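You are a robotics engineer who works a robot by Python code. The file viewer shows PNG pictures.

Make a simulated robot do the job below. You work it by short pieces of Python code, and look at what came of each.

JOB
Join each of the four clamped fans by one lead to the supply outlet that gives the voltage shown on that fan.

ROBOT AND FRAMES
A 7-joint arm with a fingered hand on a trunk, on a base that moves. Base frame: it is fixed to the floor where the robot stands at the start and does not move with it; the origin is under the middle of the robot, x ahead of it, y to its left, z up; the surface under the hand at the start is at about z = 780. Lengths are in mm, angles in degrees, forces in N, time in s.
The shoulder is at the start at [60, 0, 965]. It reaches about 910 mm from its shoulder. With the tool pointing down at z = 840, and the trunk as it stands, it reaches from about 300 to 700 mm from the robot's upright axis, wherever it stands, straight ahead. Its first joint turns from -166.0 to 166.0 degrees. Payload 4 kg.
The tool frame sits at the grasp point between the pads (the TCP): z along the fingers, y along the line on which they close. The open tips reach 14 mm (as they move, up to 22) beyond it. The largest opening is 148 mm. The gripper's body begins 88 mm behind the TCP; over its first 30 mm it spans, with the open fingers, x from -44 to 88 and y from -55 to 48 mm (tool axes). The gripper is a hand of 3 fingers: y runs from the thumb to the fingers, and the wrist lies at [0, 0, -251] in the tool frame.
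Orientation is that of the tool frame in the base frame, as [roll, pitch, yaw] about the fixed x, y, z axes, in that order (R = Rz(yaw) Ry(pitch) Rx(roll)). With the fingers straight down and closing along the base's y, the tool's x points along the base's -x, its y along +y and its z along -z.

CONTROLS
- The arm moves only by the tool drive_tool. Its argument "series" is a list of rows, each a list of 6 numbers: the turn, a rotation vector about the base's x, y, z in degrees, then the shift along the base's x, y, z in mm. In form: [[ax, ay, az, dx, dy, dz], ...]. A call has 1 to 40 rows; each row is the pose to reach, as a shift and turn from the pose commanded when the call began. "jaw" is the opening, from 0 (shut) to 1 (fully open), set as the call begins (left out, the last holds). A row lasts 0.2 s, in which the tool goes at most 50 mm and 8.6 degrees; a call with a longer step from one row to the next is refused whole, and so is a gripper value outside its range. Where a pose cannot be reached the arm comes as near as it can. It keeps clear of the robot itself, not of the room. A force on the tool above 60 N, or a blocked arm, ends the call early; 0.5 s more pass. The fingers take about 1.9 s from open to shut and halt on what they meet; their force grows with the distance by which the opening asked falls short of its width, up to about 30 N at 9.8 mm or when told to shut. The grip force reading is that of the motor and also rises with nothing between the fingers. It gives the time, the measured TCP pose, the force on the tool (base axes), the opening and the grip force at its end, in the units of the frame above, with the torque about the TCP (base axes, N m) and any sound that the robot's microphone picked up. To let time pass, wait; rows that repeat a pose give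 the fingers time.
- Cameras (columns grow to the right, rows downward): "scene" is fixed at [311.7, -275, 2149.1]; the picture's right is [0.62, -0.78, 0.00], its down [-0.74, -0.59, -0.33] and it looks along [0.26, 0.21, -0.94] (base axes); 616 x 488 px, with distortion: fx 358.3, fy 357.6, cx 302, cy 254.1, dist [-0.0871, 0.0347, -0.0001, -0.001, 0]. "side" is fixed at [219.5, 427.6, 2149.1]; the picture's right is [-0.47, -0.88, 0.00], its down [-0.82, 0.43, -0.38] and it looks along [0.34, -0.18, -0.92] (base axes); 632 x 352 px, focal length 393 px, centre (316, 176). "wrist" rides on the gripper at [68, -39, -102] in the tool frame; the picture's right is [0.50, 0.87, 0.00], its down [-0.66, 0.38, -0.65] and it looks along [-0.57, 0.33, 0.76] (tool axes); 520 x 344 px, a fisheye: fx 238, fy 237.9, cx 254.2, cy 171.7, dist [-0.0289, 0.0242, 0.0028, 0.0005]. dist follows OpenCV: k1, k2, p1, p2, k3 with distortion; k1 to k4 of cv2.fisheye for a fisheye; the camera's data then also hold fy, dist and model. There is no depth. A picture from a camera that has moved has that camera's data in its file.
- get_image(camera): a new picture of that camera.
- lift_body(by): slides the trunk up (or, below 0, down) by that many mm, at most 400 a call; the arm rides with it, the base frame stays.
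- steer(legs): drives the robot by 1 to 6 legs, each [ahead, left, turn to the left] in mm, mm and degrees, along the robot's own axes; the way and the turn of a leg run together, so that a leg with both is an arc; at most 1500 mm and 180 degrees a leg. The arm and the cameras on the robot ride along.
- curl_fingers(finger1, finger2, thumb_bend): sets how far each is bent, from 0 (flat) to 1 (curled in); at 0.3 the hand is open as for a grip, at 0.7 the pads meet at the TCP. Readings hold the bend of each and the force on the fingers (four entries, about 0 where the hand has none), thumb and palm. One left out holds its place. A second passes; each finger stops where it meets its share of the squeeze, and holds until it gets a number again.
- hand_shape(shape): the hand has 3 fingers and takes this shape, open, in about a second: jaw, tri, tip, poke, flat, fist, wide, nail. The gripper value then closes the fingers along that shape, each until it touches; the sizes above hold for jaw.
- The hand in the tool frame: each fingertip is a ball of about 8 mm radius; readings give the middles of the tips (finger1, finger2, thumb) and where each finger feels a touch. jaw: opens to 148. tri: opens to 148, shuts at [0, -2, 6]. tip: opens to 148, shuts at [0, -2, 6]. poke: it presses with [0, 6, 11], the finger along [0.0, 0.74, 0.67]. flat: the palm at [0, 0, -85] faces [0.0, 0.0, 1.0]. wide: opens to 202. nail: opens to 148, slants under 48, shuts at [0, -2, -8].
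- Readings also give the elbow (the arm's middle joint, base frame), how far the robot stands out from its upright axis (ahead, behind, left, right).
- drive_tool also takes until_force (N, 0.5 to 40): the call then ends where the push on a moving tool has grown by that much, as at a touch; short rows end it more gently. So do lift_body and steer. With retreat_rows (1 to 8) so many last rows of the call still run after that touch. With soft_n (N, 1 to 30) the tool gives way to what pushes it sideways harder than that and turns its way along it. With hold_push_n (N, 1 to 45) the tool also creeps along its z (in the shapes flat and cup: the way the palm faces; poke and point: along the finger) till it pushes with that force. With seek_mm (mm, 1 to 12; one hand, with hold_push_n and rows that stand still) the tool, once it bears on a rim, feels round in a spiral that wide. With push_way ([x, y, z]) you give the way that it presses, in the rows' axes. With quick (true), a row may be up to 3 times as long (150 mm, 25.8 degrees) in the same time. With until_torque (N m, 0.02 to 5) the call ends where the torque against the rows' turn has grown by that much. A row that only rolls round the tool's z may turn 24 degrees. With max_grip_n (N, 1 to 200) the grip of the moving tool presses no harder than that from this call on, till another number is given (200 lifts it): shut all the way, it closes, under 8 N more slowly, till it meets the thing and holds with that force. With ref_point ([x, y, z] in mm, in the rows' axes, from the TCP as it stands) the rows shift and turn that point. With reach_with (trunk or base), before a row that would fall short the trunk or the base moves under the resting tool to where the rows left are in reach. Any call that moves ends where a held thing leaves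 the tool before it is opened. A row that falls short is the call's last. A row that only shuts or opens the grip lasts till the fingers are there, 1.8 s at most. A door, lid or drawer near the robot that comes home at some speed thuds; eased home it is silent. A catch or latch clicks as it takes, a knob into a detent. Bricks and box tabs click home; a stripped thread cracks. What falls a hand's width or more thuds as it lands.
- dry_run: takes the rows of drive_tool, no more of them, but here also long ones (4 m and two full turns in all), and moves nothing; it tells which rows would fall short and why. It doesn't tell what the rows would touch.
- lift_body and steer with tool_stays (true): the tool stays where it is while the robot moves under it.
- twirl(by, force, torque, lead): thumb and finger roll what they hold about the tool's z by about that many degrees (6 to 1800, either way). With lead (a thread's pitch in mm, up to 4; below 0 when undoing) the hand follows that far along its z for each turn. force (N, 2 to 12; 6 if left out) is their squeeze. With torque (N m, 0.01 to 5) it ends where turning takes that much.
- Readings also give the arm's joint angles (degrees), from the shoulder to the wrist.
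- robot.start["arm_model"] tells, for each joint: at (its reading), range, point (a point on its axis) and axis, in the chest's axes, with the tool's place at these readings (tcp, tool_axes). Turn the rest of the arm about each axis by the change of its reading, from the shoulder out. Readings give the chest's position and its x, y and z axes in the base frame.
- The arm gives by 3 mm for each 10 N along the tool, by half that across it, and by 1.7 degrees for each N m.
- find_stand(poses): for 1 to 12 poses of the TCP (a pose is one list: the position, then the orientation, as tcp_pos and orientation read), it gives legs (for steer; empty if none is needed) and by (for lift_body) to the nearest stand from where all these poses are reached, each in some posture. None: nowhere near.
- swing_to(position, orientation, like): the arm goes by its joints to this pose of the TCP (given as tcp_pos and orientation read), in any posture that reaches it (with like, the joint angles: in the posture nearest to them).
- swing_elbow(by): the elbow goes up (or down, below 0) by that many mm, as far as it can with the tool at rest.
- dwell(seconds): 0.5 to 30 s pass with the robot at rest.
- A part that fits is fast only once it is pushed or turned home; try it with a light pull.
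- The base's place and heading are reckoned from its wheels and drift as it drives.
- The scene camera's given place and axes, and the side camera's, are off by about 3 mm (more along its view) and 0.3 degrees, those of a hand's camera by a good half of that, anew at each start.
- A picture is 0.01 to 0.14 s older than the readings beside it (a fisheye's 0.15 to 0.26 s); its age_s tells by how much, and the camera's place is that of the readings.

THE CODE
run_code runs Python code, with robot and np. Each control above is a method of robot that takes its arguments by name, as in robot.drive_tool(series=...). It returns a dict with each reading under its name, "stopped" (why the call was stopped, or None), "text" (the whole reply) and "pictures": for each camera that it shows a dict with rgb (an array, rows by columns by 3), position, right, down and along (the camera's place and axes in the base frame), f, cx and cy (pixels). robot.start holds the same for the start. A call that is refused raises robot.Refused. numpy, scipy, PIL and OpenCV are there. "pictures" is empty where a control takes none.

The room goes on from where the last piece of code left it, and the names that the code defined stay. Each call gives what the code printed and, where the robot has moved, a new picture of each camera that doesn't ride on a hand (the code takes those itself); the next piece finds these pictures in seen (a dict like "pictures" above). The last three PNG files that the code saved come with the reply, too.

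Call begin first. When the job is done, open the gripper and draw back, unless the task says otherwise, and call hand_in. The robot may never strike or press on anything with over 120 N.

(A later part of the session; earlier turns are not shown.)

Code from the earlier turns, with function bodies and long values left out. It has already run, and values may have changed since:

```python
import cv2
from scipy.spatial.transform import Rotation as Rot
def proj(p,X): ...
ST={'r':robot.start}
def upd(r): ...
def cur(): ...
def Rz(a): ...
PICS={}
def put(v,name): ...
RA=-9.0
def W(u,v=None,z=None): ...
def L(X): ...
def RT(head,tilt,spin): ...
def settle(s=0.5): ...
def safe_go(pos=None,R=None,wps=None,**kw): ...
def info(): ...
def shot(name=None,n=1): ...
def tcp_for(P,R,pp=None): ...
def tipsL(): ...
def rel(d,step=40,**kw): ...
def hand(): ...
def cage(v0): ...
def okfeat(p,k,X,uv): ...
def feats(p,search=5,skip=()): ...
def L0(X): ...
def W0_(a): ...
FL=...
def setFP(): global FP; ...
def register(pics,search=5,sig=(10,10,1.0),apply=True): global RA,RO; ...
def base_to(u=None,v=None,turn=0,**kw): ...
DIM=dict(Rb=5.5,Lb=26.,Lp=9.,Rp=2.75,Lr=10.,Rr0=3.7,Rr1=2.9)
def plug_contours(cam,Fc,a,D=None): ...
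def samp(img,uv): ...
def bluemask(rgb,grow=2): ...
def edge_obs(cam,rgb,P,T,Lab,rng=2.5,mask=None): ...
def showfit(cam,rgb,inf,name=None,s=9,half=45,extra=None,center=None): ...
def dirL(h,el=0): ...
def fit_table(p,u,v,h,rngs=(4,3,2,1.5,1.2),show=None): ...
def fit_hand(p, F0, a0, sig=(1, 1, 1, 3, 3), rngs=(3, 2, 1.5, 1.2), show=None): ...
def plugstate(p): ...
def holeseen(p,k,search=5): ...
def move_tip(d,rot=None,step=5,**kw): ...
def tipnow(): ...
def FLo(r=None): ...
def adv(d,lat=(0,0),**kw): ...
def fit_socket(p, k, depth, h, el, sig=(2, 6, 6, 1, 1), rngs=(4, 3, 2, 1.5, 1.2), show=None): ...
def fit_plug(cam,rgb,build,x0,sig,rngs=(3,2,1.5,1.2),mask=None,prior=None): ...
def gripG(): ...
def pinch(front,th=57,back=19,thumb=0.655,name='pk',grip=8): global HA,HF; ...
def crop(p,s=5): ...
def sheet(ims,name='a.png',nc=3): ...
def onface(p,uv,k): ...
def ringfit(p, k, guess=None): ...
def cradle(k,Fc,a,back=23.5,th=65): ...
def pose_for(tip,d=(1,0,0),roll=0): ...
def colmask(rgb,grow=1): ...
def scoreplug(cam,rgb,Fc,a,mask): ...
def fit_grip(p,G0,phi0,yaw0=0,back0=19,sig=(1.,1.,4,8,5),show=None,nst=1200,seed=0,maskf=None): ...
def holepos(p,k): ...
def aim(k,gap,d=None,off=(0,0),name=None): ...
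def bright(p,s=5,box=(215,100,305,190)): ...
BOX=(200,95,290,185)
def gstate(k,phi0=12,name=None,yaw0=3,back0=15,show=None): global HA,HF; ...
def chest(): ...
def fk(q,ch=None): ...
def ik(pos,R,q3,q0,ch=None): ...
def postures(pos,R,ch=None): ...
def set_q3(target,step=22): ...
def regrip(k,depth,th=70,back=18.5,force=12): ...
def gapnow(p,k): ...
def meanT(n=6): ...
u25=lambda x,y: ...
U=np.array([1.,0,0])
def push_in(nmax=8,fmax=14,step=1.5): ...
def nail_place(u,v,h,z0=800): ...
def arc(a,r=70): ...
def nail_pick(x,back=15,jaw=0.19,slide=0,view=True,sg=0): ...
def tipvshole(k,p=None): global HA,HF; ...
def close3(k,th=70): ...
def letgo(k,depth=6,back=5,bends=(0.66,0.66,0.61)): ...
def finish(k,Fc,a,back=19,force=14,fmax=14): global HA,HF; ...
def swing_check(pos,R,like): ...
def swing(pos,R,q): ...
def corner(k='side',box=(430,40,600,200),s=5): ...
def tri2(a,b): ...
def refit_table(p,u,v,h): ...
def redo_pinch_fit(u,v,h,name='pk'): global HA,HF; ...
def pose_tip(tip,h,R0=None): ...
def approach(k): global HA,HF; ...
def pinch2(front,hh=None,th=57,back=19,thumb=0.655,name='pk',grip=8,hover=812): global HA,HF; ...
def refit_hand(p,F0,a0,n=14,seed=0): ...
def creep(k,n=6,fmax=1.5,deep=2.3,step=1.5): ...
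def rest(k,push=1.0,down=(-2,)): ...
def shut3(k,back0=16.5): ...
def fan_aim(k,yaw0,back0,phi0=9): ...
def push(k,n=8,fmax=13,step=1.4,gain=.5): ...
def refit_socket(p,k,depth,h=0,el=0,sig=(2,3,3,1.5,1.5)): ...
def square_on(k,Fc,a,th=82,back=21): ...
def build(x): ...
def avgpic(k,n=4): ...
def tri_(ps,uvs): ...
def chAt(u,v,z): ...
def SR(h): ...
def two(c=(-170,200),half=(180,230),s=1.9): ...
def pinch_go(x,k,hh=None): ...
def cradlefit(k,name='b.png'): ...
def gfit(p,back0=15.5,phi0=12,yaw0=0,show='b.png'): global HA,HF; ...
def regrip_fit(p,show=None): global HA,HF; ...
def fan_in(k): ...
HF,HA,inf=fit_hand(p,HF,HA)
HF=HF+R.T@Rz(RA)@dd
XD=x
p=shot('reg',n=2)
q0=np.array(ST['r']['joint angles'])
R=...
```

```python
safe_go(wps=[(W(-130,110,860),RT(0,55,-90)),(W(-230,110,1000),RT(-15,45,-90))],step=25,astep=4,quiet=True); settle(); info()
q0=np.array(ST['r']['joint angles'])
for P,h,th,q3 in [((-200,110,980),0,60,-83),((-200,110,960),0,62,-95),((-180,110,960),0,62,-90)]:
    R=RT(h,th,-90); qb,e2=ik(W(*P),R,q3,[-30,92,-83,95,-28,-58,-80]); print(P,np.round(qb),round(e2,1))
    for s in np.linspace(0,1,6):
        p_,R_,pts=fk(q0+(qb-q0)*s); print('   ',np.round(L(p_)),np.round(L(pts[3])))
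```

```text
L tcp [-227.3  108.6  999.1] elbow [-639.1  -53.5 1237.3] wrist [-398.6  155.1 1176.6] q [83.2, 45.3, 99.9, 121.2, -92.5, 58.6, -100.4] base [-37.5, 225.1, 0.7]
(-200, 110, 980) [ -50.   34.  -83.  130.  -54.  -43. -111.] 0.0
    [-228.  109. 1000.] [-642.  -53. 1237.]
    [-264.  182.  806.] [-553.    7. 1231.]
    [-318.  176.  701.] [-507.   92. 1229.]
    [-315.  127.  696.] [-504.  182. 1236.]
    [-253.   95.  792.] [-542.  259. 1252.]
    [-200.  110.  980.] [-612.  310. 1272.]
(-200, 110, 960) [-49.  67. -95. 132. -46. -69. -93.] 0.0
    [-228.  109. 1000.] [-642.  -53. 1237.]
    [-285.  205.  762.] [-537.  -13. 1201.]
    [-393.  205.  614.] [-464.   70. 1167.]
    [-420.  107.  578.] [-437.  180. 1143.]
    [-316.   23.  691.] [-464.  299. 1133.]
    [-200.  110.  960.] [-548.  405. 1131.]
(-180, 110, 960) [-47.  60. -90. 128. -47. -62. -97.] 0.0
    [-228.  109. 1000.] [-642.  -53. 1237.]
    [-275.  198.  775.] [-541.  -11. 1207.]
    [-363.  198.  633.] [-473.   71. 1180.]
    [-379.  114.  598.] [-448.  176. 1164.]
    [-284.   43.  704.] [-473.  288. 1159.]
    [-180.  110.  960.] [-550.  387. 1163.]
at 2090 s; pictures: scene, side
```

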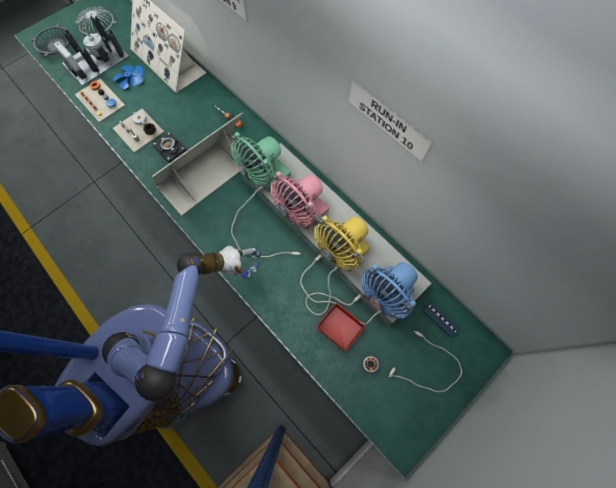

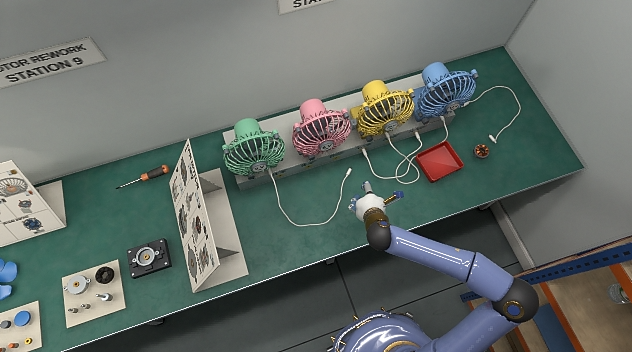

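```python
p0,R0=cur(); q=np.array(ST['r']['joint angles'])
for q3 in range(90,-101,-15):
    q,e=ik(p0,R0,q3,q); print(q3,np.round(q),round(e,1),np.round(L(fk(q)[2][3])))
```

```text
90 [  86.   26.   90.  121.  -81.   38. -102.] 0.0 [-672.   28. 1299.]
75 [  80.   11.   75.  121.  -65.   24. -110.] 0.0 [-684.  105. 1325.]
60 [  67.    7.   60.  121.  -57.   19. -117.] 0.0 [-685.  131. 1328.]
45 [  54.    5.   45.  121.  -51.   17. -121.] 0.0 [-685.  143. 1329.]
30 [  39.    4.   30.  121.  -48.   16. -124.] 0.0 [-685.  151. 1330.]
15 [  25.    4.   15.  121.  -44.   16. -127.] 0.0 [-685.  156. 1330.]
0 [  11.    3.    0.  121.  -42.   15. -130.] 0.0 [-685.  161. 1330.]
-15 [  -4.    4.  -15.  121.  -38.   14. -132.] 0.0 [-685.  166. 1330.]
-30 [ -18.    4.  -30.  121.  -34.   14. -136.] 0.0 [-685.  172. 1330.]
-45 [ -33.    5.  -45.  121.  -29.   13. -141.] 0.0 [-685.  179. 1329.]
-60 [ -46.    7.  -60.  121.  -18.   12. -151.] 0.0 [-684.  191. 1328.]
-75 [ -59.   11.  -75.  121.    9.   12. -175.] 0.0 [-681.  217. 1325.]
-90 [ -65.   26.  -90.  121.   61.   21. -221.] 0.0 [-666.  294. 1299.]
at 2090 s; pictures: none, as the robot has not moved
```

```python
def rpy(R): return [float(x) for x in Rot.from_matrix(R).as_euler('xyz',degrees=True)]
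def hop(pos,R,q3,qg=None,lim=60):
    q0=np.array(ST['r']['joint angles']); qb,e=ik(pos,R,q3,q0 if qg is None else qg); p0=cur()[0]
    dev=max(np.linalg.norm(fk(q0+(qb-q0)*s)[0]-(p0+(pos-p0)*s)) for s in np.linspace(0,1,9))
    print('hop',np.round(qb),'err',round(e,1),'dev',round(dev))
    assert e<2 and dev<lim
    r=upd(robot.swing_to(position=[float(x) for x in pos],orientation=rpy(R),like=[float(x) for x in qb])); info()
p0,R0=cur()
upd(robot.swing_elbow(by=80)); info()
q=np.array(ST['r']['joint angles'])
for q3 in (45,0,-45,-65):
    qg=np.array(ST['r']['joint angles'])
    for t in np.linspace(qg[2],q3,5)[1:]: qg,e=ik(p0,R0,t,qg)
    hop(p0,R0,q3,qg)
```

```text
L tcp [-227.2  108.9  999.2] elbow [-680.3   63.8 1312.4] wrist [-398.3  156.  1176.7] q [85.5, 18.7, 85.5, 121.3, -74.9, 31.3, -104.5] base [-37.5, 225.1, 0.7]
hop [  54.    5.   45.  121.  -51.   17. -122.] err 0.0 dev 23
L tcp [-227.1  108.9  998.5] elbow [-687.   141.2 1330.3] wrist [-398.4  155.4 1176. ] q [56.4, 5.0, 47.8, 121.2, -51.5, 17.4, -121.3] base [-37.5, 225.1, 0.7]
hop [  10.    3.    0.  121.  -42.   15. -130.] err 0.0 dev 4
L tcp [-227.5  109.   999.8] elbow [-685.1  157.8 1329. ] wrist [-398.9  155.1 1177.3] q [17.9, 3.4, 7.6, 121.2, -42.2, 15.2, -129.0] base [-37.5, 225.1, 0.7]
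hop [ -33.    5.  -45.  121.  -30.   13. -140.] err 0.0 dev 5
L tcp [-226.9  109.2  998.6] elbow [-682.5  178.7 1329.3] wrist [-398.1  155.6 1176.1] q [-31.5, 4.6, -43.8, 121.1, -28.3, 13.2, -141.4] base [-37.5, 225.1, 0.7]
hop [ -51.    7.  -65.  121.  -14.   12. -155.] err 0.0 dev 2
L tcp [-226.8  109.   999.6] elbow [-682.6  191.6 1330. ] wrist [-398.1  155.4 1177.1] q [-45.7, 6.3, -59.3, 121.0, -17.7, 12.4, -151.1] base [-37.5, 225.1, 0.7]
at 2097 s; pictures: scene, side
```

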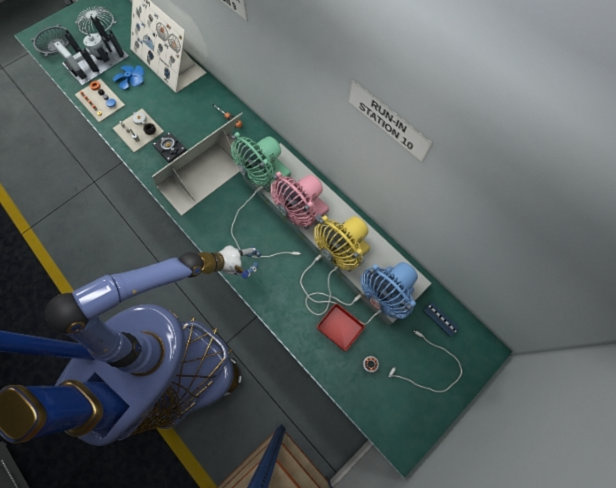

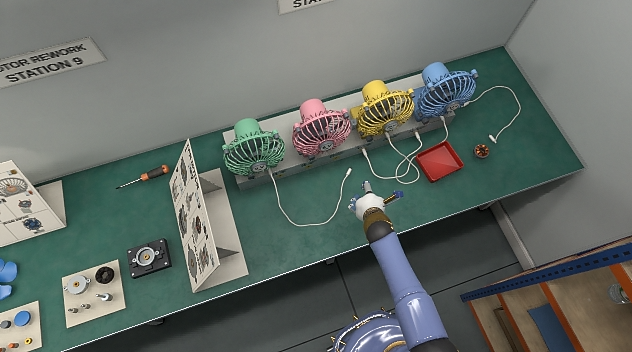

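```python
hop(W(-200,110,960),RT(0,50,-90),-75,[-44,30,-75,125,-72,-34,-99])
safe_go(wps=[(W(-130,110,870),RT(0,58,-90)),(W(-50,109,830),RT(0,60,-90))],step=20,astep=4,quiet=True); settle(); info()
upd(robot.swing_elbow(by=-100)); info()
```

```text
hop [-45.  28. -75. 124. -75. -32. -97.] err 0.0 dev 46
L tcp [-200.3  110.8  960.7] elbow [-617.7  266.1 1292.3] wrist [-392.6  110.4 1122. ] q [-43.6, 25.6, -72.4, 123.9, -75.4, -29.6, -97.8] base [-37.5, 225.1, 0.7]
L tcp [-50.5 109.1 827.6] elbow [-462.9  296.1 1131.5] wrist [-267.6  109.3  953.5] q [-22.5, 63.2, -54.9, 100.3, -33.2, -43.0, -111.7] base [-37.5, 225.1, 0.7]
L tcp [-50.4 108.9 827.9] elbow [-467.4  353.5 1029.5] wrist [-268.   108.2  953. ] q [-31.7, 82.7, -77.1, 100.3, -32.1, -55.4, -86.2] base [-37.5, 225.1, 0.7]
at 2103 s; pictures: scene, side
```

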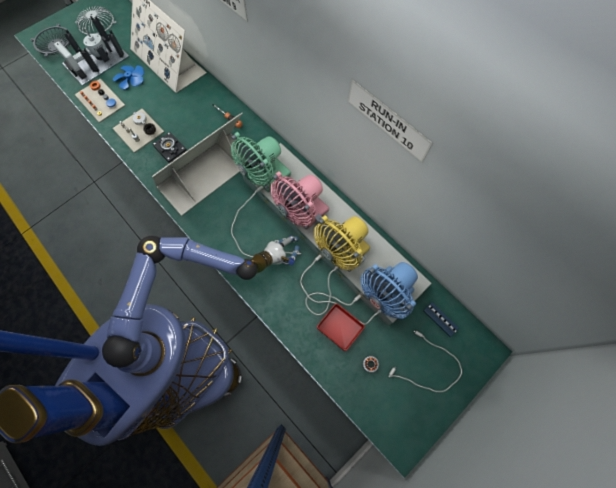

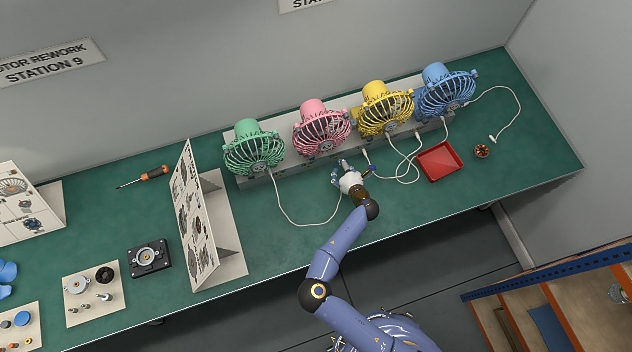

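```python
import re
def tnow():
    m=re.search(r'([\d.]+) s',ST['r']['text']); return ST['r'].get('time',m.group(1) if m else None)
p=shot('reg',n=2); register([p],sig=(10,10,.3)); print(holepos(p,'o9'))
R=RT(-33,57,-90); C=np.array([XD[0],XD[1],0])-19*dirL(XD[2])
print(tnow()); safe_go(tcp_for(W(C+[0,0,818]),R),R,step=12,astep=5,quiet=True); settle(); info(); print(tnow())
R=RT(10,59,-90); safe_go(W(-45,108,828),R,step=12,astep=6,quiet=True); settle(); info(); print(tnow())
```

```text
reg ['o5', 'o6', 'o9', 'jP'] [3.01, 1.36, 0.38] res med/max 0.51 1.89
[  0.  109.9 808.3]
None
L tcp [-64.8  82.3 827.1] elbow [-486.   354.4 1112.3] wrist [-241.4  196.9  963.8] q [-32.7, 66.3, -59.1, 93.8, -61.0, -5.8, -57.4] base [-37.5, 225.1, 0.7]
None
L tcp [-47.5 108.  830.4] elbow [-449.2  328.4 1028.4] wrist [-259.6   72.1  959.7] q [-25.8, 82.9, -77.5, 96.2, -34.2, -66.0, -91.1] base [-37.5, 225.1, 0.7]
None
at 2108 s; pictures: scene, side
```

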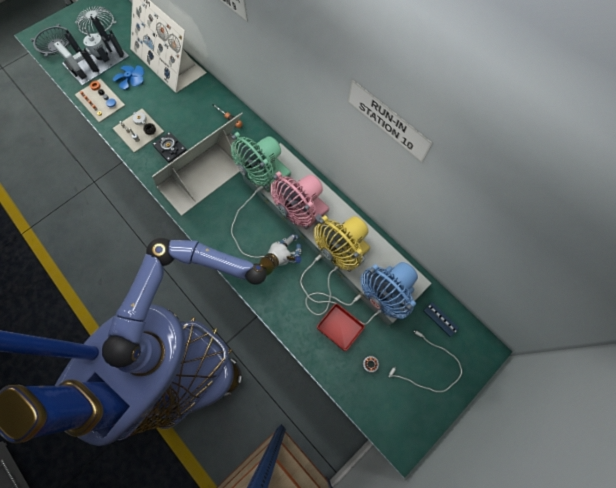

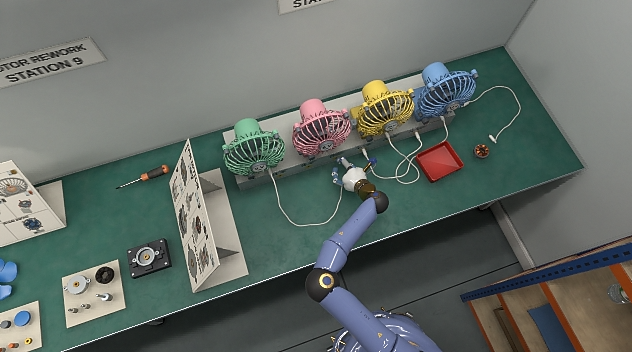

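```python
print([k for k in ST['r'].keys()])
ps=[]
for P,h,th in [((-42,104,826),3,59),((-55,100,832),0,63)]:
    safe_go(W(*P),RT(h,th,-90),step=12,astep=5,quiet=True); settle(); p=shot(n=2); ps.append(p); register([p],sig=(10,10,.3),apply=False); print(holepos(p,'o9'))
register(ps,sig=(10,10,.4)); print(RA); info()
put(np.hstack([cv2.resize(p['rgb'],(780,516)) for p in ps]),'a.png')
```

```text
['stopped', 'text', 'time_s', 'tcp_pos', 'orientation', 'wrist_force', 'mean force', 'wrist_torque', 'grip_width', 'grip_force', 'shape', 'bend', 'finger forces', 'fingertips', 'joint angles', 'elbow', 'trunk travel left (down, up)', 'robot x, y, heading', 'stands out', 'chest position', 'chest axes', 'pictures']
reg ['o6', 'o9', 'jP'] [-3.02, -1.22, -0.23] res med/max 0.2 0.56
[  0.  111.  805.6]
reg ['o5', 'o6', 'o9', 'jP'] [-1.77, -1.44, -0.2] res med/max 0.26 0.72
[  0.  109.5 806.8]
reg ['o6', 'o9', 'jP', 'o5', 'o6', 'o9', 'jP'] [-3.22, -1.38, -0.5] res med/max 0.41 1.13
-8.639303230443792
L tcp [-53.  101.  833.2] elbow [-465.1  355.6 1019.3] wrist [-276.7   99.7  947.1] q [-31.8, 85.8, -77.5, 101.9, -25.5, -57.8, -89.3] base [-37.5, 225.1, 0.7]
at 2111 s; pictures: scene, side, a.png
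```

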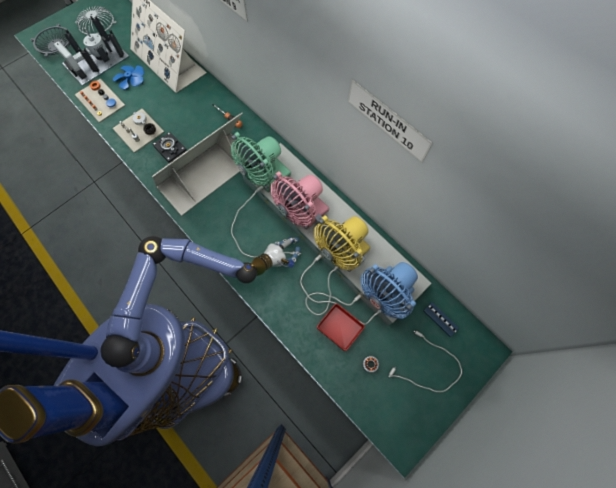

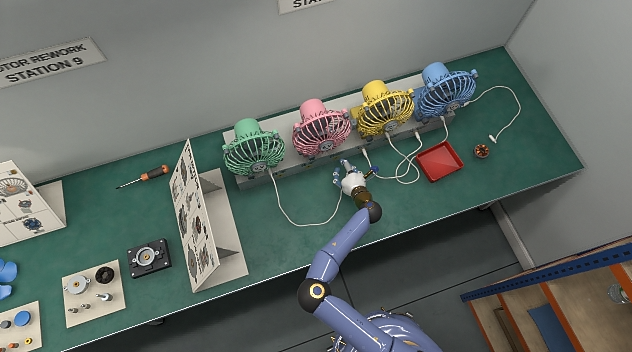

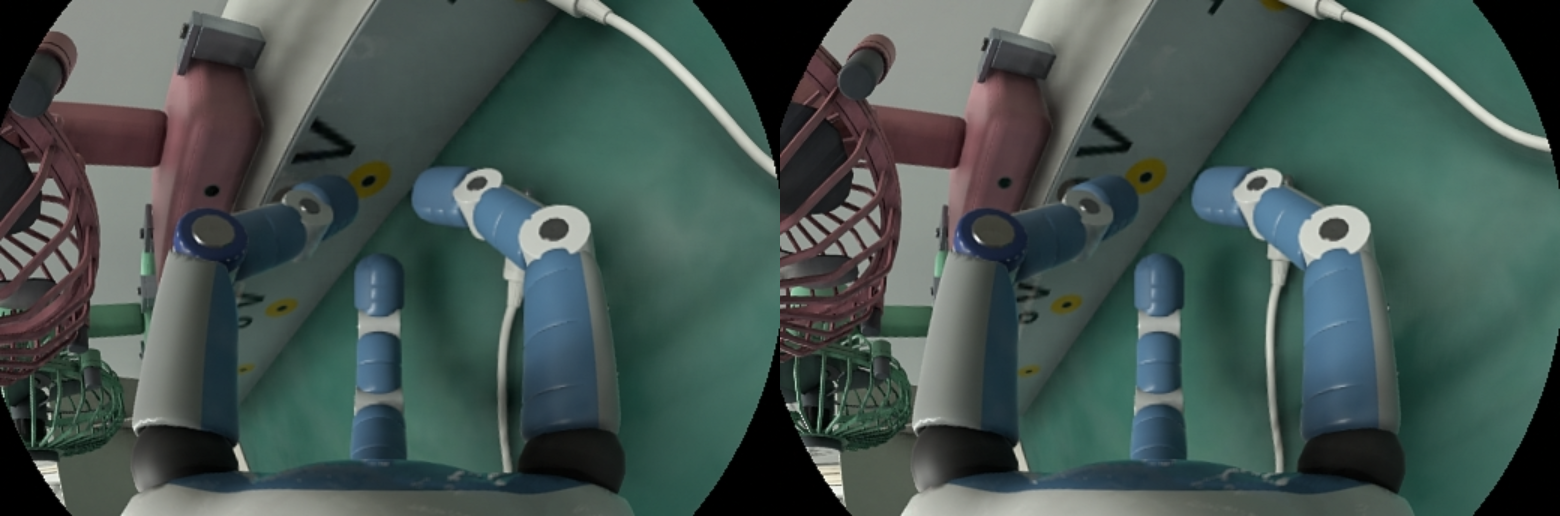

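```python
def held(): return min(ST['r']['finger forces'][:2])>0.4
def T_(): return ST['r']['time_s']
def mouth(k,n=7,off=(-.4,.6)):
    global HF,HA
    ims=[]
    aim(k,6.5,U,off=off); 
    im,t,f,h=tipvshole(k); ims.append(im)
    if not held(): put(np.hstack(ims),'a.png'); return False
    move_tip(h+[-2.5,off[0],off[1]]-t); settle()
    ok=False
    for i in range(n):
        im,t,f,h=tipvshole(k); ims.append(im); F=-FLo()[0]; dep=t[0]-FL[k][0]; print('t',T_(),'dep',round(dep,1))
        if not held(): break
        if dep>1.7 and np.linalg.norm((t-h)[1:])<1.8: ok=True; break
        if F>1.3:
            d=(h-f)[1:]
            if np.linalg.norm(d)>1.0 and dep<1.2: adv(-.3,tuple(np.clip(d,-2.5,2.5))); continue
            break
        if dep<-1: adv(1.6,(np.clip(h[1]+off[0]-t[1],-1,1)*.7,np.clip(h[2]+off[1]-t[2],-1.5,1.5)*.7))
        else: adv(1.4,(0,0))
    put(np.hstack(ims[-4:]),'a.png'); return ok
k='o9'
x,inf=XD,None
pinch2(tuple(XD),-43); print('t',T_())
t,a=plugstate(PICS['pk2'])
if held() and abs(a[2])<0.3:
    T2,R2=pose_tip((-12,FL[k][1],808.5),0)
    safe_go(T2,R2,step=12,astep=6.5,quiet=True); settle(); hand(); print('t',T_())
    im,t,f,h=tipvshole(k); put(im,'b.png')
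    if held(): ok=mouth(k); print('OK',ok,T_()); hand()
```

```text
table fit: front [-54.2, 69.0, -46.1] 59 0.23
corr [-2.2  0.5  0. ]
tips [[19.9, 12.1, 7.0], [-17.9, 12.2, 5.2], [0.1, -17.1, 6.6]] bend [0.62, 0.62, 0.65] ff [0.5, 0.4, 0.0, 0.0, 0.0, 0.0] gf 0.9 F [1.2, 0.0, 0.8] touch [[21.5, 18.9, 11.5], [-22.5, 18.6, 11.0], None]
tips [[12.2, 6.2, 8.1], [-12.2, 7.1, 8.2], [0.1, -17.1, 6.6]] bend [0.66, 0.66, 0.65] ff [5.0, 4.6, 0.1, 0.0, 0.0, 0.0] gf 4.9 F [-0.7, 1.3, 4.3] touch [[8.2, 8.4, 10.2], [-7.6, 10.4, 8.9], None]
[-73.8  73.8 788.8 -57.5  91.9 788. ]
refit [-53.8  68.7 -48.9] 46 0.18
tips [[12.4, 7.7, 8.5], [-12.7, 7.7, 7.7], [0.1, -17.1, 6.6]] bend [0.65, 0.66, 0.65] ff [3.4, 3.3, 0.1, 0.1, 0.1, 0.0] gf 3.4 F [-0.7, 0.6, 0.9] touch [[5.5, 9.9, 10.7], [-6.0, 10.1, 8.8], None]
hand fit [0.7, 1.5, 0.4, 2.9, 2.1] 46 0.18 F [ 2.3  1.4 25.4] a [0.069, -0.498, 0.864]
(array([-51.6,  65.5, 803.9]), array([ 0.7, -0.7, -0.1]))
t 2126.8
tips [[10.6, 7.7, 9.3], [-12.0, 9.2, 8.4], [0.1, -17.1, 6.6]] bend [0.65, 0.66, 0.65] ff [3.0, 2.9, 0.0, 0.0, 0.0, 0.1] gf 2.8 F [-0.1, -0.1, -0.6] touch [[4.8, 9.6, 10.4], [-6.6, 10.9, 9.6], None]
t 2129.3
hand fit [0.1, 0.6, 0.2, 0.2, -0.0] 44 0.22 F [ 2.4  2.  25.6] a [0.07, -0.495, 0.866]
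   tip [-11.2 109.5 806.2] dir [99.9 -0.3 -5.3] tip on face [  0.  118.4 793.4] hole [  0.  110.5 808. ] F [ 0.2 -0.5 -0.1]
tip [-11.2 109.5 806.2] dir [99.9 -0.3 -5.3] hole [  0.  110.5 808. ] move [4.7 0.5 2.3] rot [ 0.  -3.1  0.2]
hand fit [-0.0, 0.1, 0.1, 0.3, 0.3] 44 0.2 F [ 2.3  2.2 25.7] a [0.065, -0.49, 0.869]
   tip [ -7.7 110.2 809.5] dir [100.    0.5  -1. ] tip on face [  0.  116.  801.5] hole [  0.  110.2 808.1] F [ 0.1  0.2 -0.4]
hand fit [-0.1, -0.0, 0.2, -1.9, -0.4] 43 0.16 F [ 2.3  1.7 25.7] a [0.071, -0.518, 0.852]
   tip [ -1.2 110.4 809.5] dir [100.   -0.1   2.3] tip on face [  0.  111.3 808.2] hole [  0.  110.5 808.9] F [-0.4 -0.2  0.2]
t 2131.8 dep -1.2
tip [ -1.1 110.1 807.9] F [-1.1 -0.4  0.2] tips [ 10.8   8.7   9.  -12.    9.2   8.4   0.1 -17.1   6.6] ff [3.8 2.9 0. ]  
hand fit [0.0, 0.0, -0.1, -2.0, -2.5] 44 0.3 F [ 3.1  1.3 25.2] a [0.114, -0.546, 0.83]
   tip [ -1.  108.5 809.2] dir [99.7 -4.5  5.8] tip on face [  0.  109.2 808.2] hole [  0.  110.2 807.5] F [-1.1 -0.4  0.2]
t 2132.7 dep -1.0
tip [  0.2 108.  809.8] F [-2.5 -0.1  0.2] tips [ 10.8   8.7   9.  -12.    9.2   8.4   0.1 -17.1   6.6] ff [3.6 3.4 0.1]  
hand fit [-0.3, 0.6, -0.1, -0.9, 0.8] 42 0.22 F [ 2.6  1.7 25. ] a [0.101, -0.559, 0.823]
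   tip [ -0.1 108.7 809.8] dir [99.7 -3.1  7.1] tip on face [  0.  108.8 809.7] hole [  0.  110.3 807.7] F [-2.5 -0.1  0.2]
t 2133.6 dep -0.1
tip [ -0.2 110.2 809.3] F [-2.4 -0.4 -0. ] tips [ 10.8   8.7   9.  -12.    9.2   8.4   0.1 -17.1   6.6] ff [4.  3.1 0.1]  
hand fit [0.0, -0.1, 0.2, -1.8, -1.0] 42 0.23 F [ 2.9  1.2 24.9] a [0.119, -0.585, 0.803]
   tip [ -0.6 109.5 810.5] dir [99.3 -4.9 10.5] tip on face [  0.  110.  809.9] hole [  0.  111.5 807.8] F [-2.4 -0.4 -0. ]
t 2134.5 dep -0.6
tip [ -0.3 110.6 807.6] F [-1.8 -1.1  0.2] tips [ 10.8   8.7   9.  -12.    9.2   8.4   0.1 -17.1   6.6] ff [4.3 2.8 0. ]  
hand fit [0.2, -0.3, 0.2, -2.8, -3.3] 44 0.26 F [ 3.9  0.4 24.5] a [0.175, -0.618, 0.766]
   tip [  0.2 108.7 809.1] dir [ 98.3 -10.8  15.2] tip on face [  0.  108.5 809.3] hole [  0.  109.9 807.7] F [-1.8 -1.1  0.2]
t 2135.4 dep 0.2
tip [ -1.4 110.  807.4] F [-0.8 -1.1  0.2] tips [ 10.8   8.7   9.  -12.    7.8   7.7   0.1 -17.1   6.6] ff [4.1 2.7 0. ]  
hand fit [0.1, -0.5, 0.1, -2.7, -1.6] 43 0.25 F [ 4.5 -0.6 24.1] a [0.201, -0.651, 0.732]
   tip [ -0.9 108.9 808.8] dir [ 97.1 -13.5  19.8] tip on face [  0.  109.6 807.8] hole [  0.  110.3 807. ] F [-0.8 -1.1  0.2]
t 2136.3 dep -0.9
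tip [ -0.2 110.1 808.9] F [-2.4 -0.9  0.1] tips [ 10.5  10.1   8.5 -12.    7.8   7.7   0.1 -17.1   6.6] ff [4.6 2.9 0.1]  
hand fit [-0.1, 0.5, -0.4, -0.7, -1.1] 46 0.32 F [ 4.7 -0.3 23.4] a [0.22, -0.657, 0.721]
   tip [ -0.3 109.5 809.1] dir [ 96.6 -15.3  20.7] tip on face [  0.  109.7 808.8] hole [  0.  110.4 808.1] F [-2.4 -0.9  0.1]
t 2137.2 dep -0.3
OK False 2137.2
tips [[10.5, 10.1, 8.5], [-12.0, 7.8, 7.7], [0.1, -17.1, 6.6]] bend [0.65, 0.66, 0.65] ff [4.6, 2.9, 0.0, 0.0, 0.1, 0.0] gf 4.4 F [-2.9, -0.5, 0.8] touch [[5.8, 9.4, 11.4], [-6.2, 10.5, 9.1], None]
at 2137 s; pictures: scene, side, b.png, a.png
```

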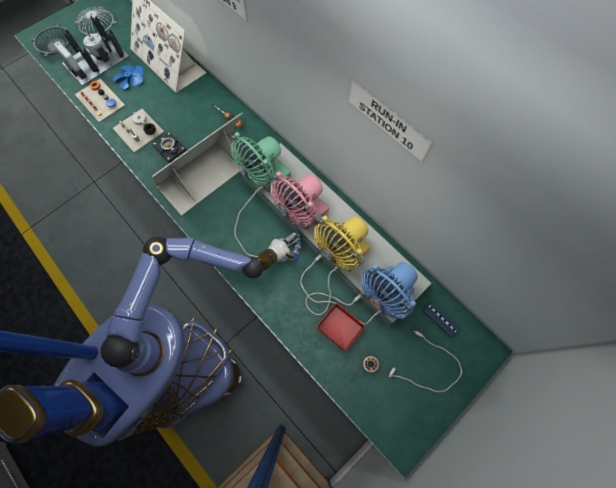

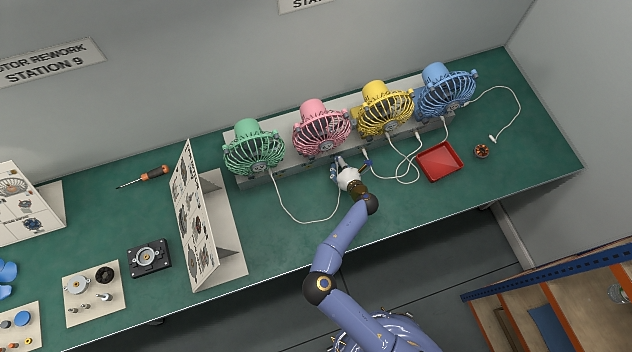

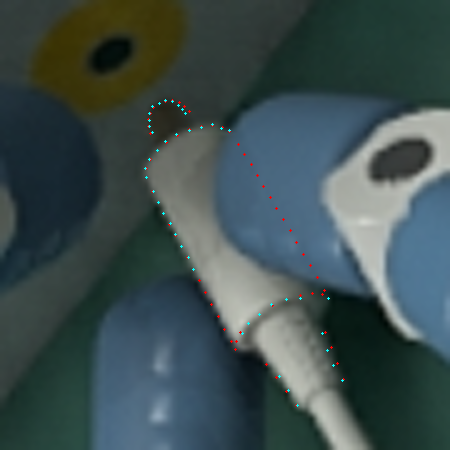

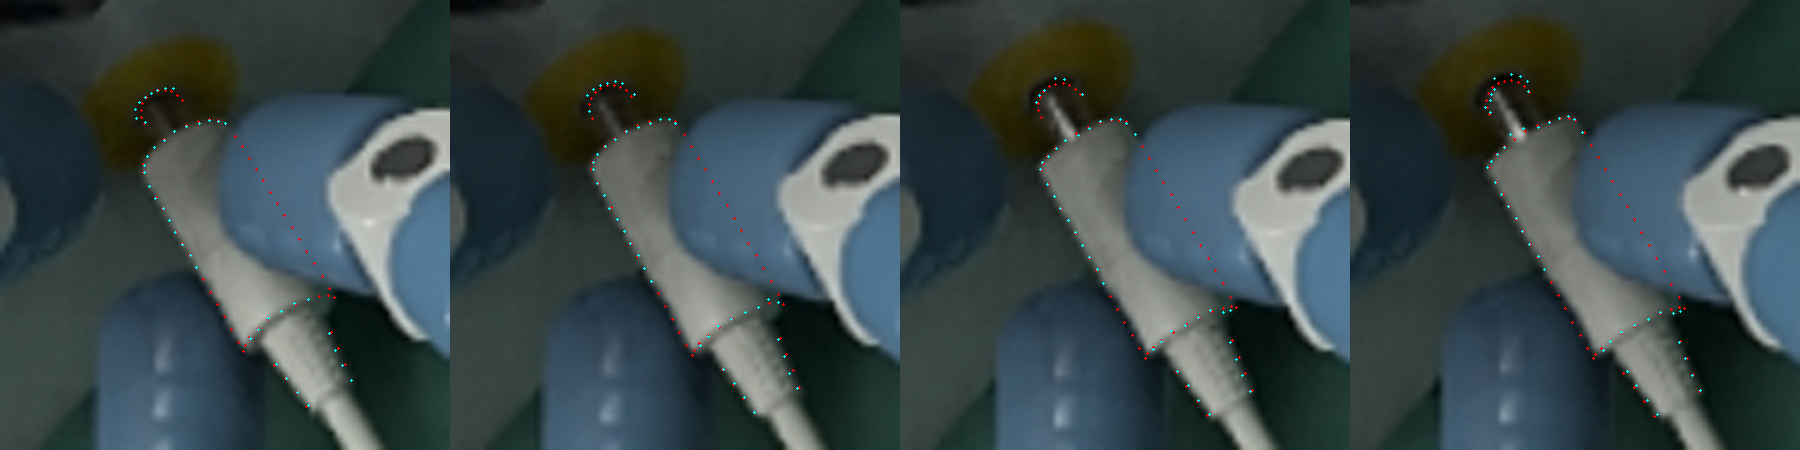

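```python
ims=[]
for i in range(4):
    t,a=plugstate(dict(tcp=cur()[0],Rt=cur()[1])); F=-FLo()[0]
    d=np.array([a[1],a[2]])*27; n=np.linalg.norm(d)
    if n<1: break
    adv(0.5 if F<1.5 else (0.1 if F<3 else -.3),tuple(d*min(1,2.6/n)))
    im,t,f,h=tipvshole(k); ims.append(im); print(T_())
    if not held(): break
put(np.hstack(ims[-4:]),'a.png'); hand()
```

```text
tip [  0.1 109.5 809.9] F [-3.1  0.2 -0.6] tips [ 10.5  10.1   8.5 -11.9   8.8   7.4   0.1 -17.1   6.6] ff [3.7 3.  0. ]  
hand fit [-0.2, 0.8, -0.3, -0.9, -0.7] 47 0.34 F [ 4.7  0.4 23. ] a [0.232, -0.667, 0.708]
   tip [ -0.8 108.8 810. ] dir [ 96.1 -16.4  22.3] tip on face [  0.  109.4 809.1] hole [  0.  111.1 807. ] F [-3.1  0.2 -0.6]
2138.1
tip [  0.1 107.6 812.4] F [-1.3  0.3 -0.5] tips [ 10.5  10.1   8.5 -11.4   8.6   8.1   0.1 -17.1   6.6] ff [2.4 2.5 0. ]  
hand fit [-0.0, 1.0, -0.1, 0.6, 1.0] 43 0.24 F [ 4.4  1.5 23. ] a [0.214, -0.662, 0.718]
   tip [ -0.9 107.8 811.7] dir [ 96.6 -14.7  21.5] tip on face [  0.  108.4 810.8] hole [  0.  110.6 808.2] F [-1.3  0.3 -0.5]
2139.0
tip [ -0.2 106.3 813.2] F [-0.9 -0.1 -0.1] tips [  7.6  10.1   7.8  -9.5  10.2   8.7   0.1 -17.1   6.6] ff [1.9 2.2 0.1]  
hand fit [-0.3, 2.2, -0.7, 2.0, 2.2] 26 0.28 F [ 3.4  4.1 22.8] a [0.176, -0.641, 0.747]
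   tip [ -1.3 107.1 811.5] dir [ 97.8 -10.7  18.1] tip on face [  0.  108.1 810.1] hole [  0.  110.7 808. ] F [-0.9 -0.1 -0.1]
2140.1
tip [ -0.4 107.5 811.7] F [-0.7  0.8 -0.1] tips [  5.7   7.9   7.2  -7.9  11.3   7.9   0.1 -17.1   6.6] ff [0. 0. 0.] stopped in row 3: the held thing left the tool; the commanded pose is now the measured one 
hand fit [0.4, 1.0, -0.1, 1.1, 2.3] 25 0.33 F [ 3.2  5.3 23. ] a [0.137, -0.63, 0.764]
   tip [ -1.4 107.1 811.2] dir [98.4 -6.8 16.4] tip on face [  0.  108.2 809.7] hole [  0.  110.8 808. ] F [-0.7  0.8 -0.1]
2141.1
tips [[5.7, 7.9, 7.2], [-7.9, 11.3, 7.9], [0.1, -17.1, 6.6]] bend [0.69, 0.66, 0.65] ff [0.0, 0.0, 0.0, 0.0, 0.0, 0.0] gf 0.1 F [-0.2, 0.6, 2.3] touch None
at 2141 s; pictures: scene, side, a.png
```

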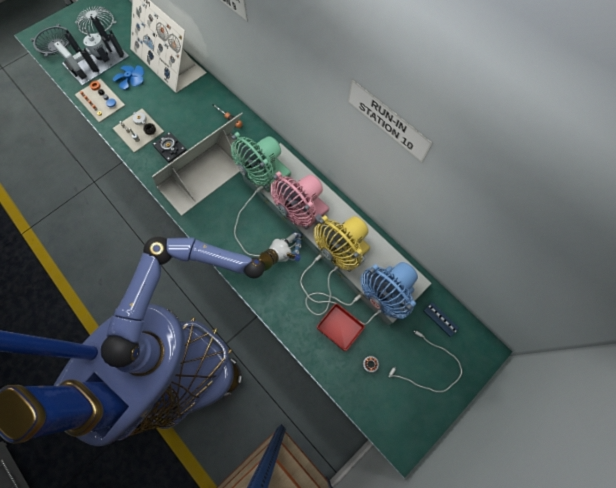

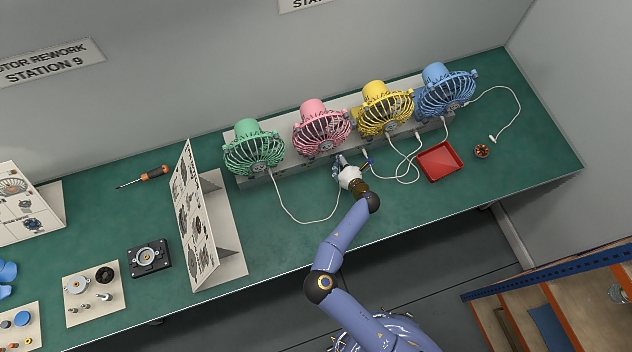

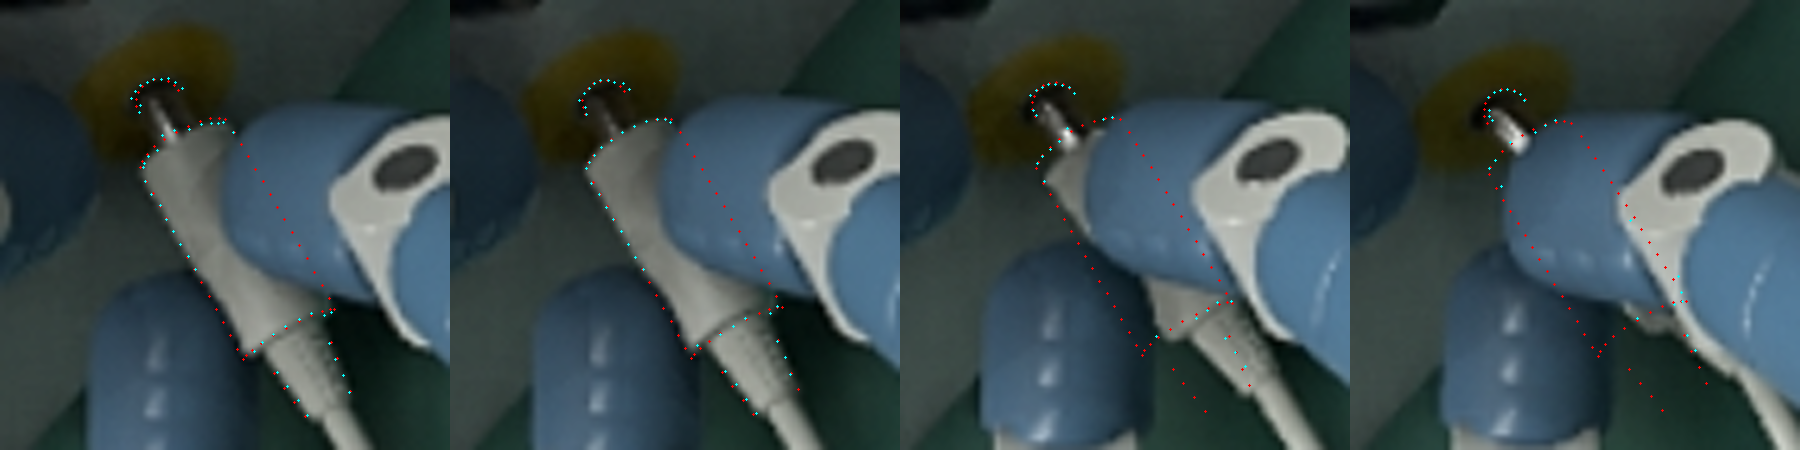

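```python
p=shot(n=2); i0=cv2.resize(p['rgb'],(816,540))
upd(robot.curl_fingers(finger1=0.645,finger2=0.635)); upd(robot.curl_fingers(finger1=0.62,finger2=0.62)); rel([-10,0,0],step=3,quiet=True); settle(); hand(); print(tipsL())
p=shot('rs',n=3); put(np.hstack([i0,cv2.resize(p['rgb'],(816,540))]),'a.png'); put(bright(p,box=BOX),'b.png')
```

```text
tips [[18.4, 11.0, 5.9], [-19.6, 10.6, 5.5], [0.1, -17.1, 6.6]] bend [0.62, 0.62, 0.65] ff [0.0, 0.1, 0.0, 0.0, 0.0, 0.0] gf 0.1 F [-0.1, 0.5, 0.0] touch None
[[-36.4  90.7 814.3]
 [-39.2 128.6 814.7]
 [-23.  110.  838.2]]
at 2145 s; pictures: scene, side, a.png, b.png
```

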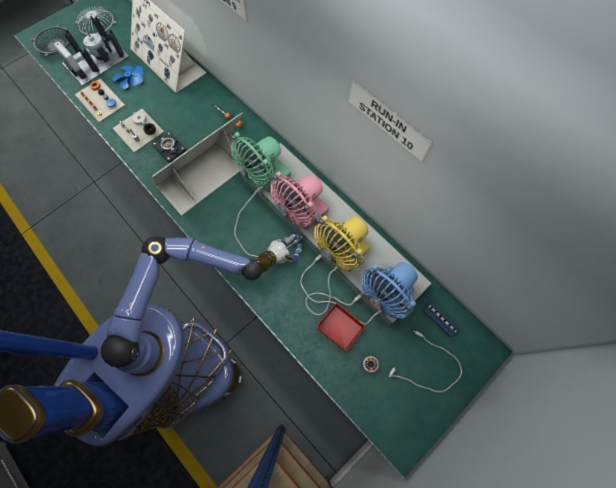

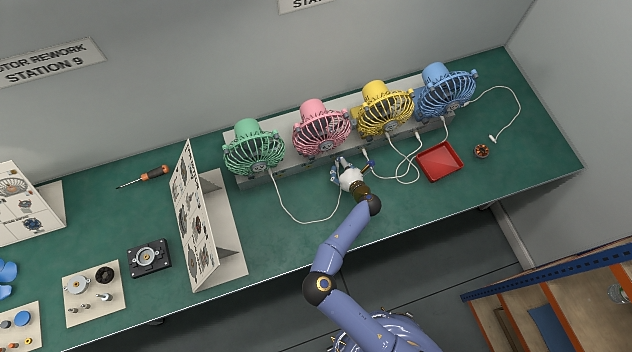

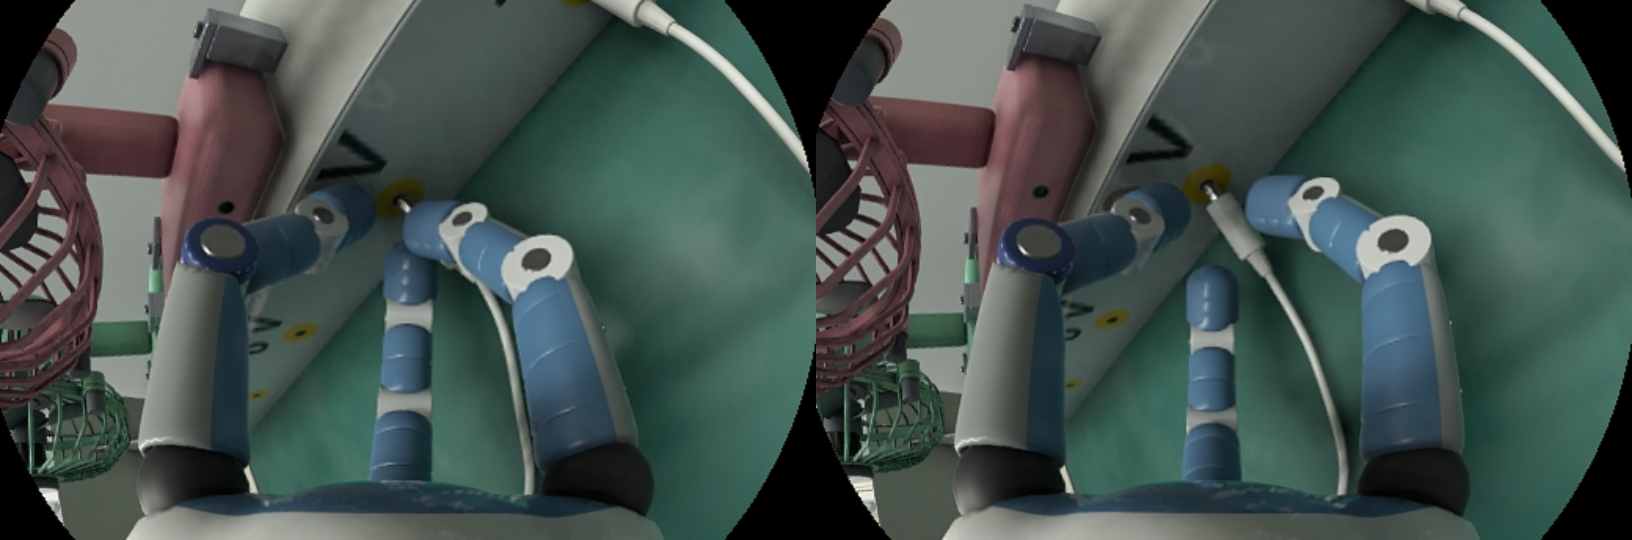

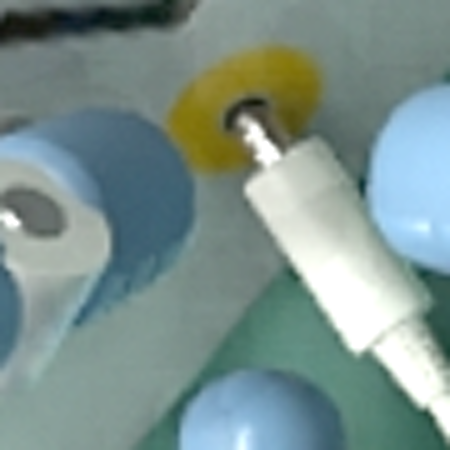

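```python
def restfit(p,k,d0=1.0):
    best=None
    def build(x):
        a=dirL(x[1],x[2]); tip=np.array(FL[k])+[x[0],x[3],x[4]]; return W(tip-DIM['Lp']*a),Rz(RA)@a
    for h0 in(-16,-8,0,8):
        for e0 in(8,16,24,32):
            x,inf=fit_plug(p,p['rgb'],build,[d0,h0,e0,0,0],np.array((1.5,6,6,.8,.8)),(4,3,2,1.5,1.2)); s=inf['n']-40*inf['rms']
            if best is None or s>best[0]: best=(s,x,inf,build(x))
    s,x,inf,(Fc,a)=best; print('rest depth,head,elev,dv,dz',np.round(x,1),inf['n'],round(inf['rms'],2))
    return L(Fc),a@Rz(RA),x,showfit(p,p['rgb'],inf,s=6)[:540]
register([p],sig=(10,10,.3),apply=False); print(holepos(p,k))
Fc,a,x,i1=restfit(p,k,0.5); print(Fc,a)
rel([-10,0,10],step=4,quiet=True); safe_go(W(-50,112,835),RT(-15,55,-90),step=6,astep=3,quiet=True); settle(); p2=shot(n=3)
register([p2],sig=(10,10,.3),apply=False); print(holepos(p2,k))
Fc2,a2,x2,i2=restfit(p2,k,0.5); print(Fc2,a2)
put(np.hstack([i1,i2,cv2.resize(p2['rgb'],(816,540))]),'a.png')
```

```text
reg ['o6', 'o9', 'jP'] [0.92, 0.05, 0.18] res med/max 0.54 0.82
[  0.  109.8 809. ]
rest depth,head,elev,dv,dz [ 0.4 -7.  17.1 -0.7  0.2] 61 0.23
[ -8.6 111.  805.9] [ 0.9 -0.1  0.3]
reg ['o5', 'o6'] [-1.23, -0.33, -0.01] res med/max 0.04 0.07
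[  0.  110.4 807.3]
rest depth,head,elev,dv,dz [  1.5 -14.   29.8  -0.3   0.1] 57 0.24
[ -6.5 112.3 803.9] [ 0.8 -0.2  0.5]
at 2149 s; pictures: scene, side, a.png
```

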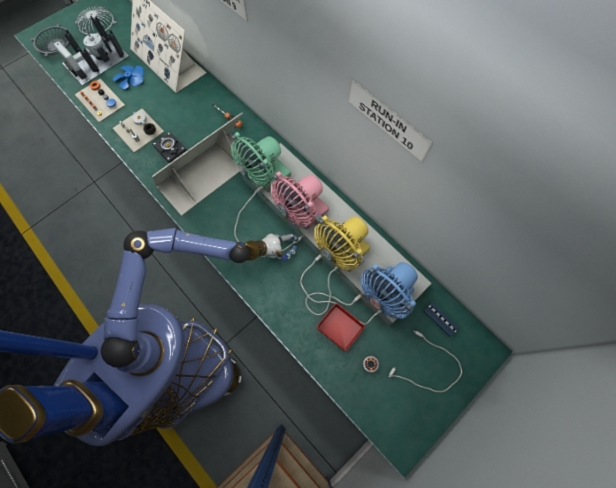

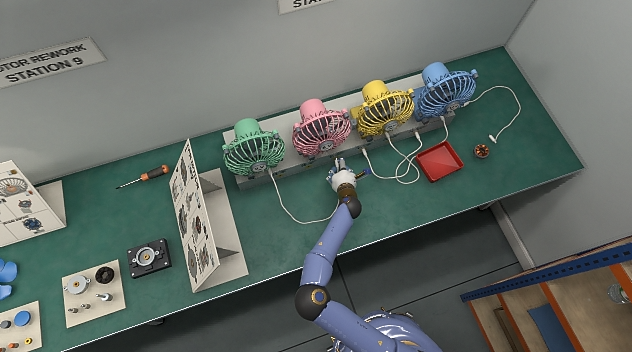

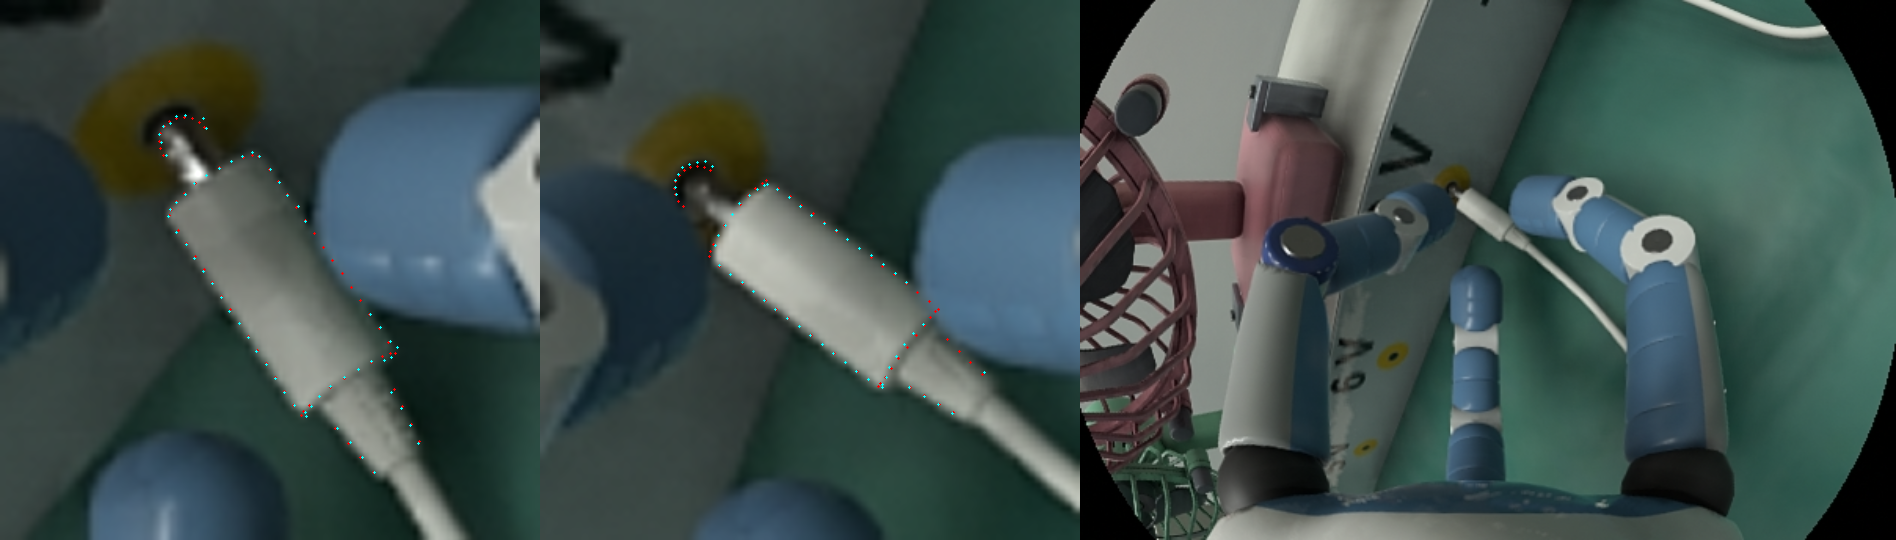

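```python
def tri2(ps,fits):
    out=[]
    for s in (9.5,0,-26,-36):
        out.append(L(tri_(ps,[np.ravel(proj(p_,W(F_+s*a_))) for p_,(F_,a_) in zip(ps,fits)])))
    return np.array(out)
rel([-5,0,5],step=4,quiet=True); safe_go(W(-50,104,818),RT(10,68,-90),step=6,astep=3,quiet=True); settle(); p3=shot(n=3)
register([p3],sig=(10,10,.3),apply=False); print(holepos(p3,k))
Fc3,a3,x3,i3=restfit(p3,k,0.5)
for ps,fs in [([p,p2],[(Fc,a),(Fc2,a2)]),([p3,p2],[(Fc3,a3),(Fc2,a2)]),([p,p3,p2],[(Fc,a),(Fc3,a3),(Fc2,a2)])]:
    o=tri2(ps,fs); d=o[1]-o[2]; print(np.round(o,1).tolist(),np.linalg.norm(d).round(1),np.degrees(np.arctan2(d[1],d[0])).round(1),np.degrees(np.arcsin(d[2]/np.linalg.norm(d))).round(1))
put(np.hstack([i3,cv2.resize(p3['rgb'],(816,540))]),'a.png')
```

```text
reg ['o6', 'jP'] [2.51, 2.28, 0.12] res med/max 0.24 0.51
[  0.  110.1 809.5]
rest depth,head,elev,dv,dz [  2.  -14.2  24.   -0.6   0.8] 69 0.28
[[0.4, 109.9, 809.1], [-7.6, 111.9, 804.8], [-31.8, 115.9, 795.6], [-41.6, 116.8, 793.1]] 26.2 -9.4 20.7
[[1.7, 110.1, 809.1], [-7.9, 111.4, 806.0], [-32.9, 114.8, 797.9], [-42.1, 116.1, 794.9]] 26.5 -7.8 17.8
[[0.1, 109.4, 809.8], [-8.5, 111.0, 806.3], [-32.9, 114.7, 797.8], [-42.4, 115.8, 795.0]] 26.1 -8.7 19.1
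at 2152 s; pictures: scene, side, a.png
```

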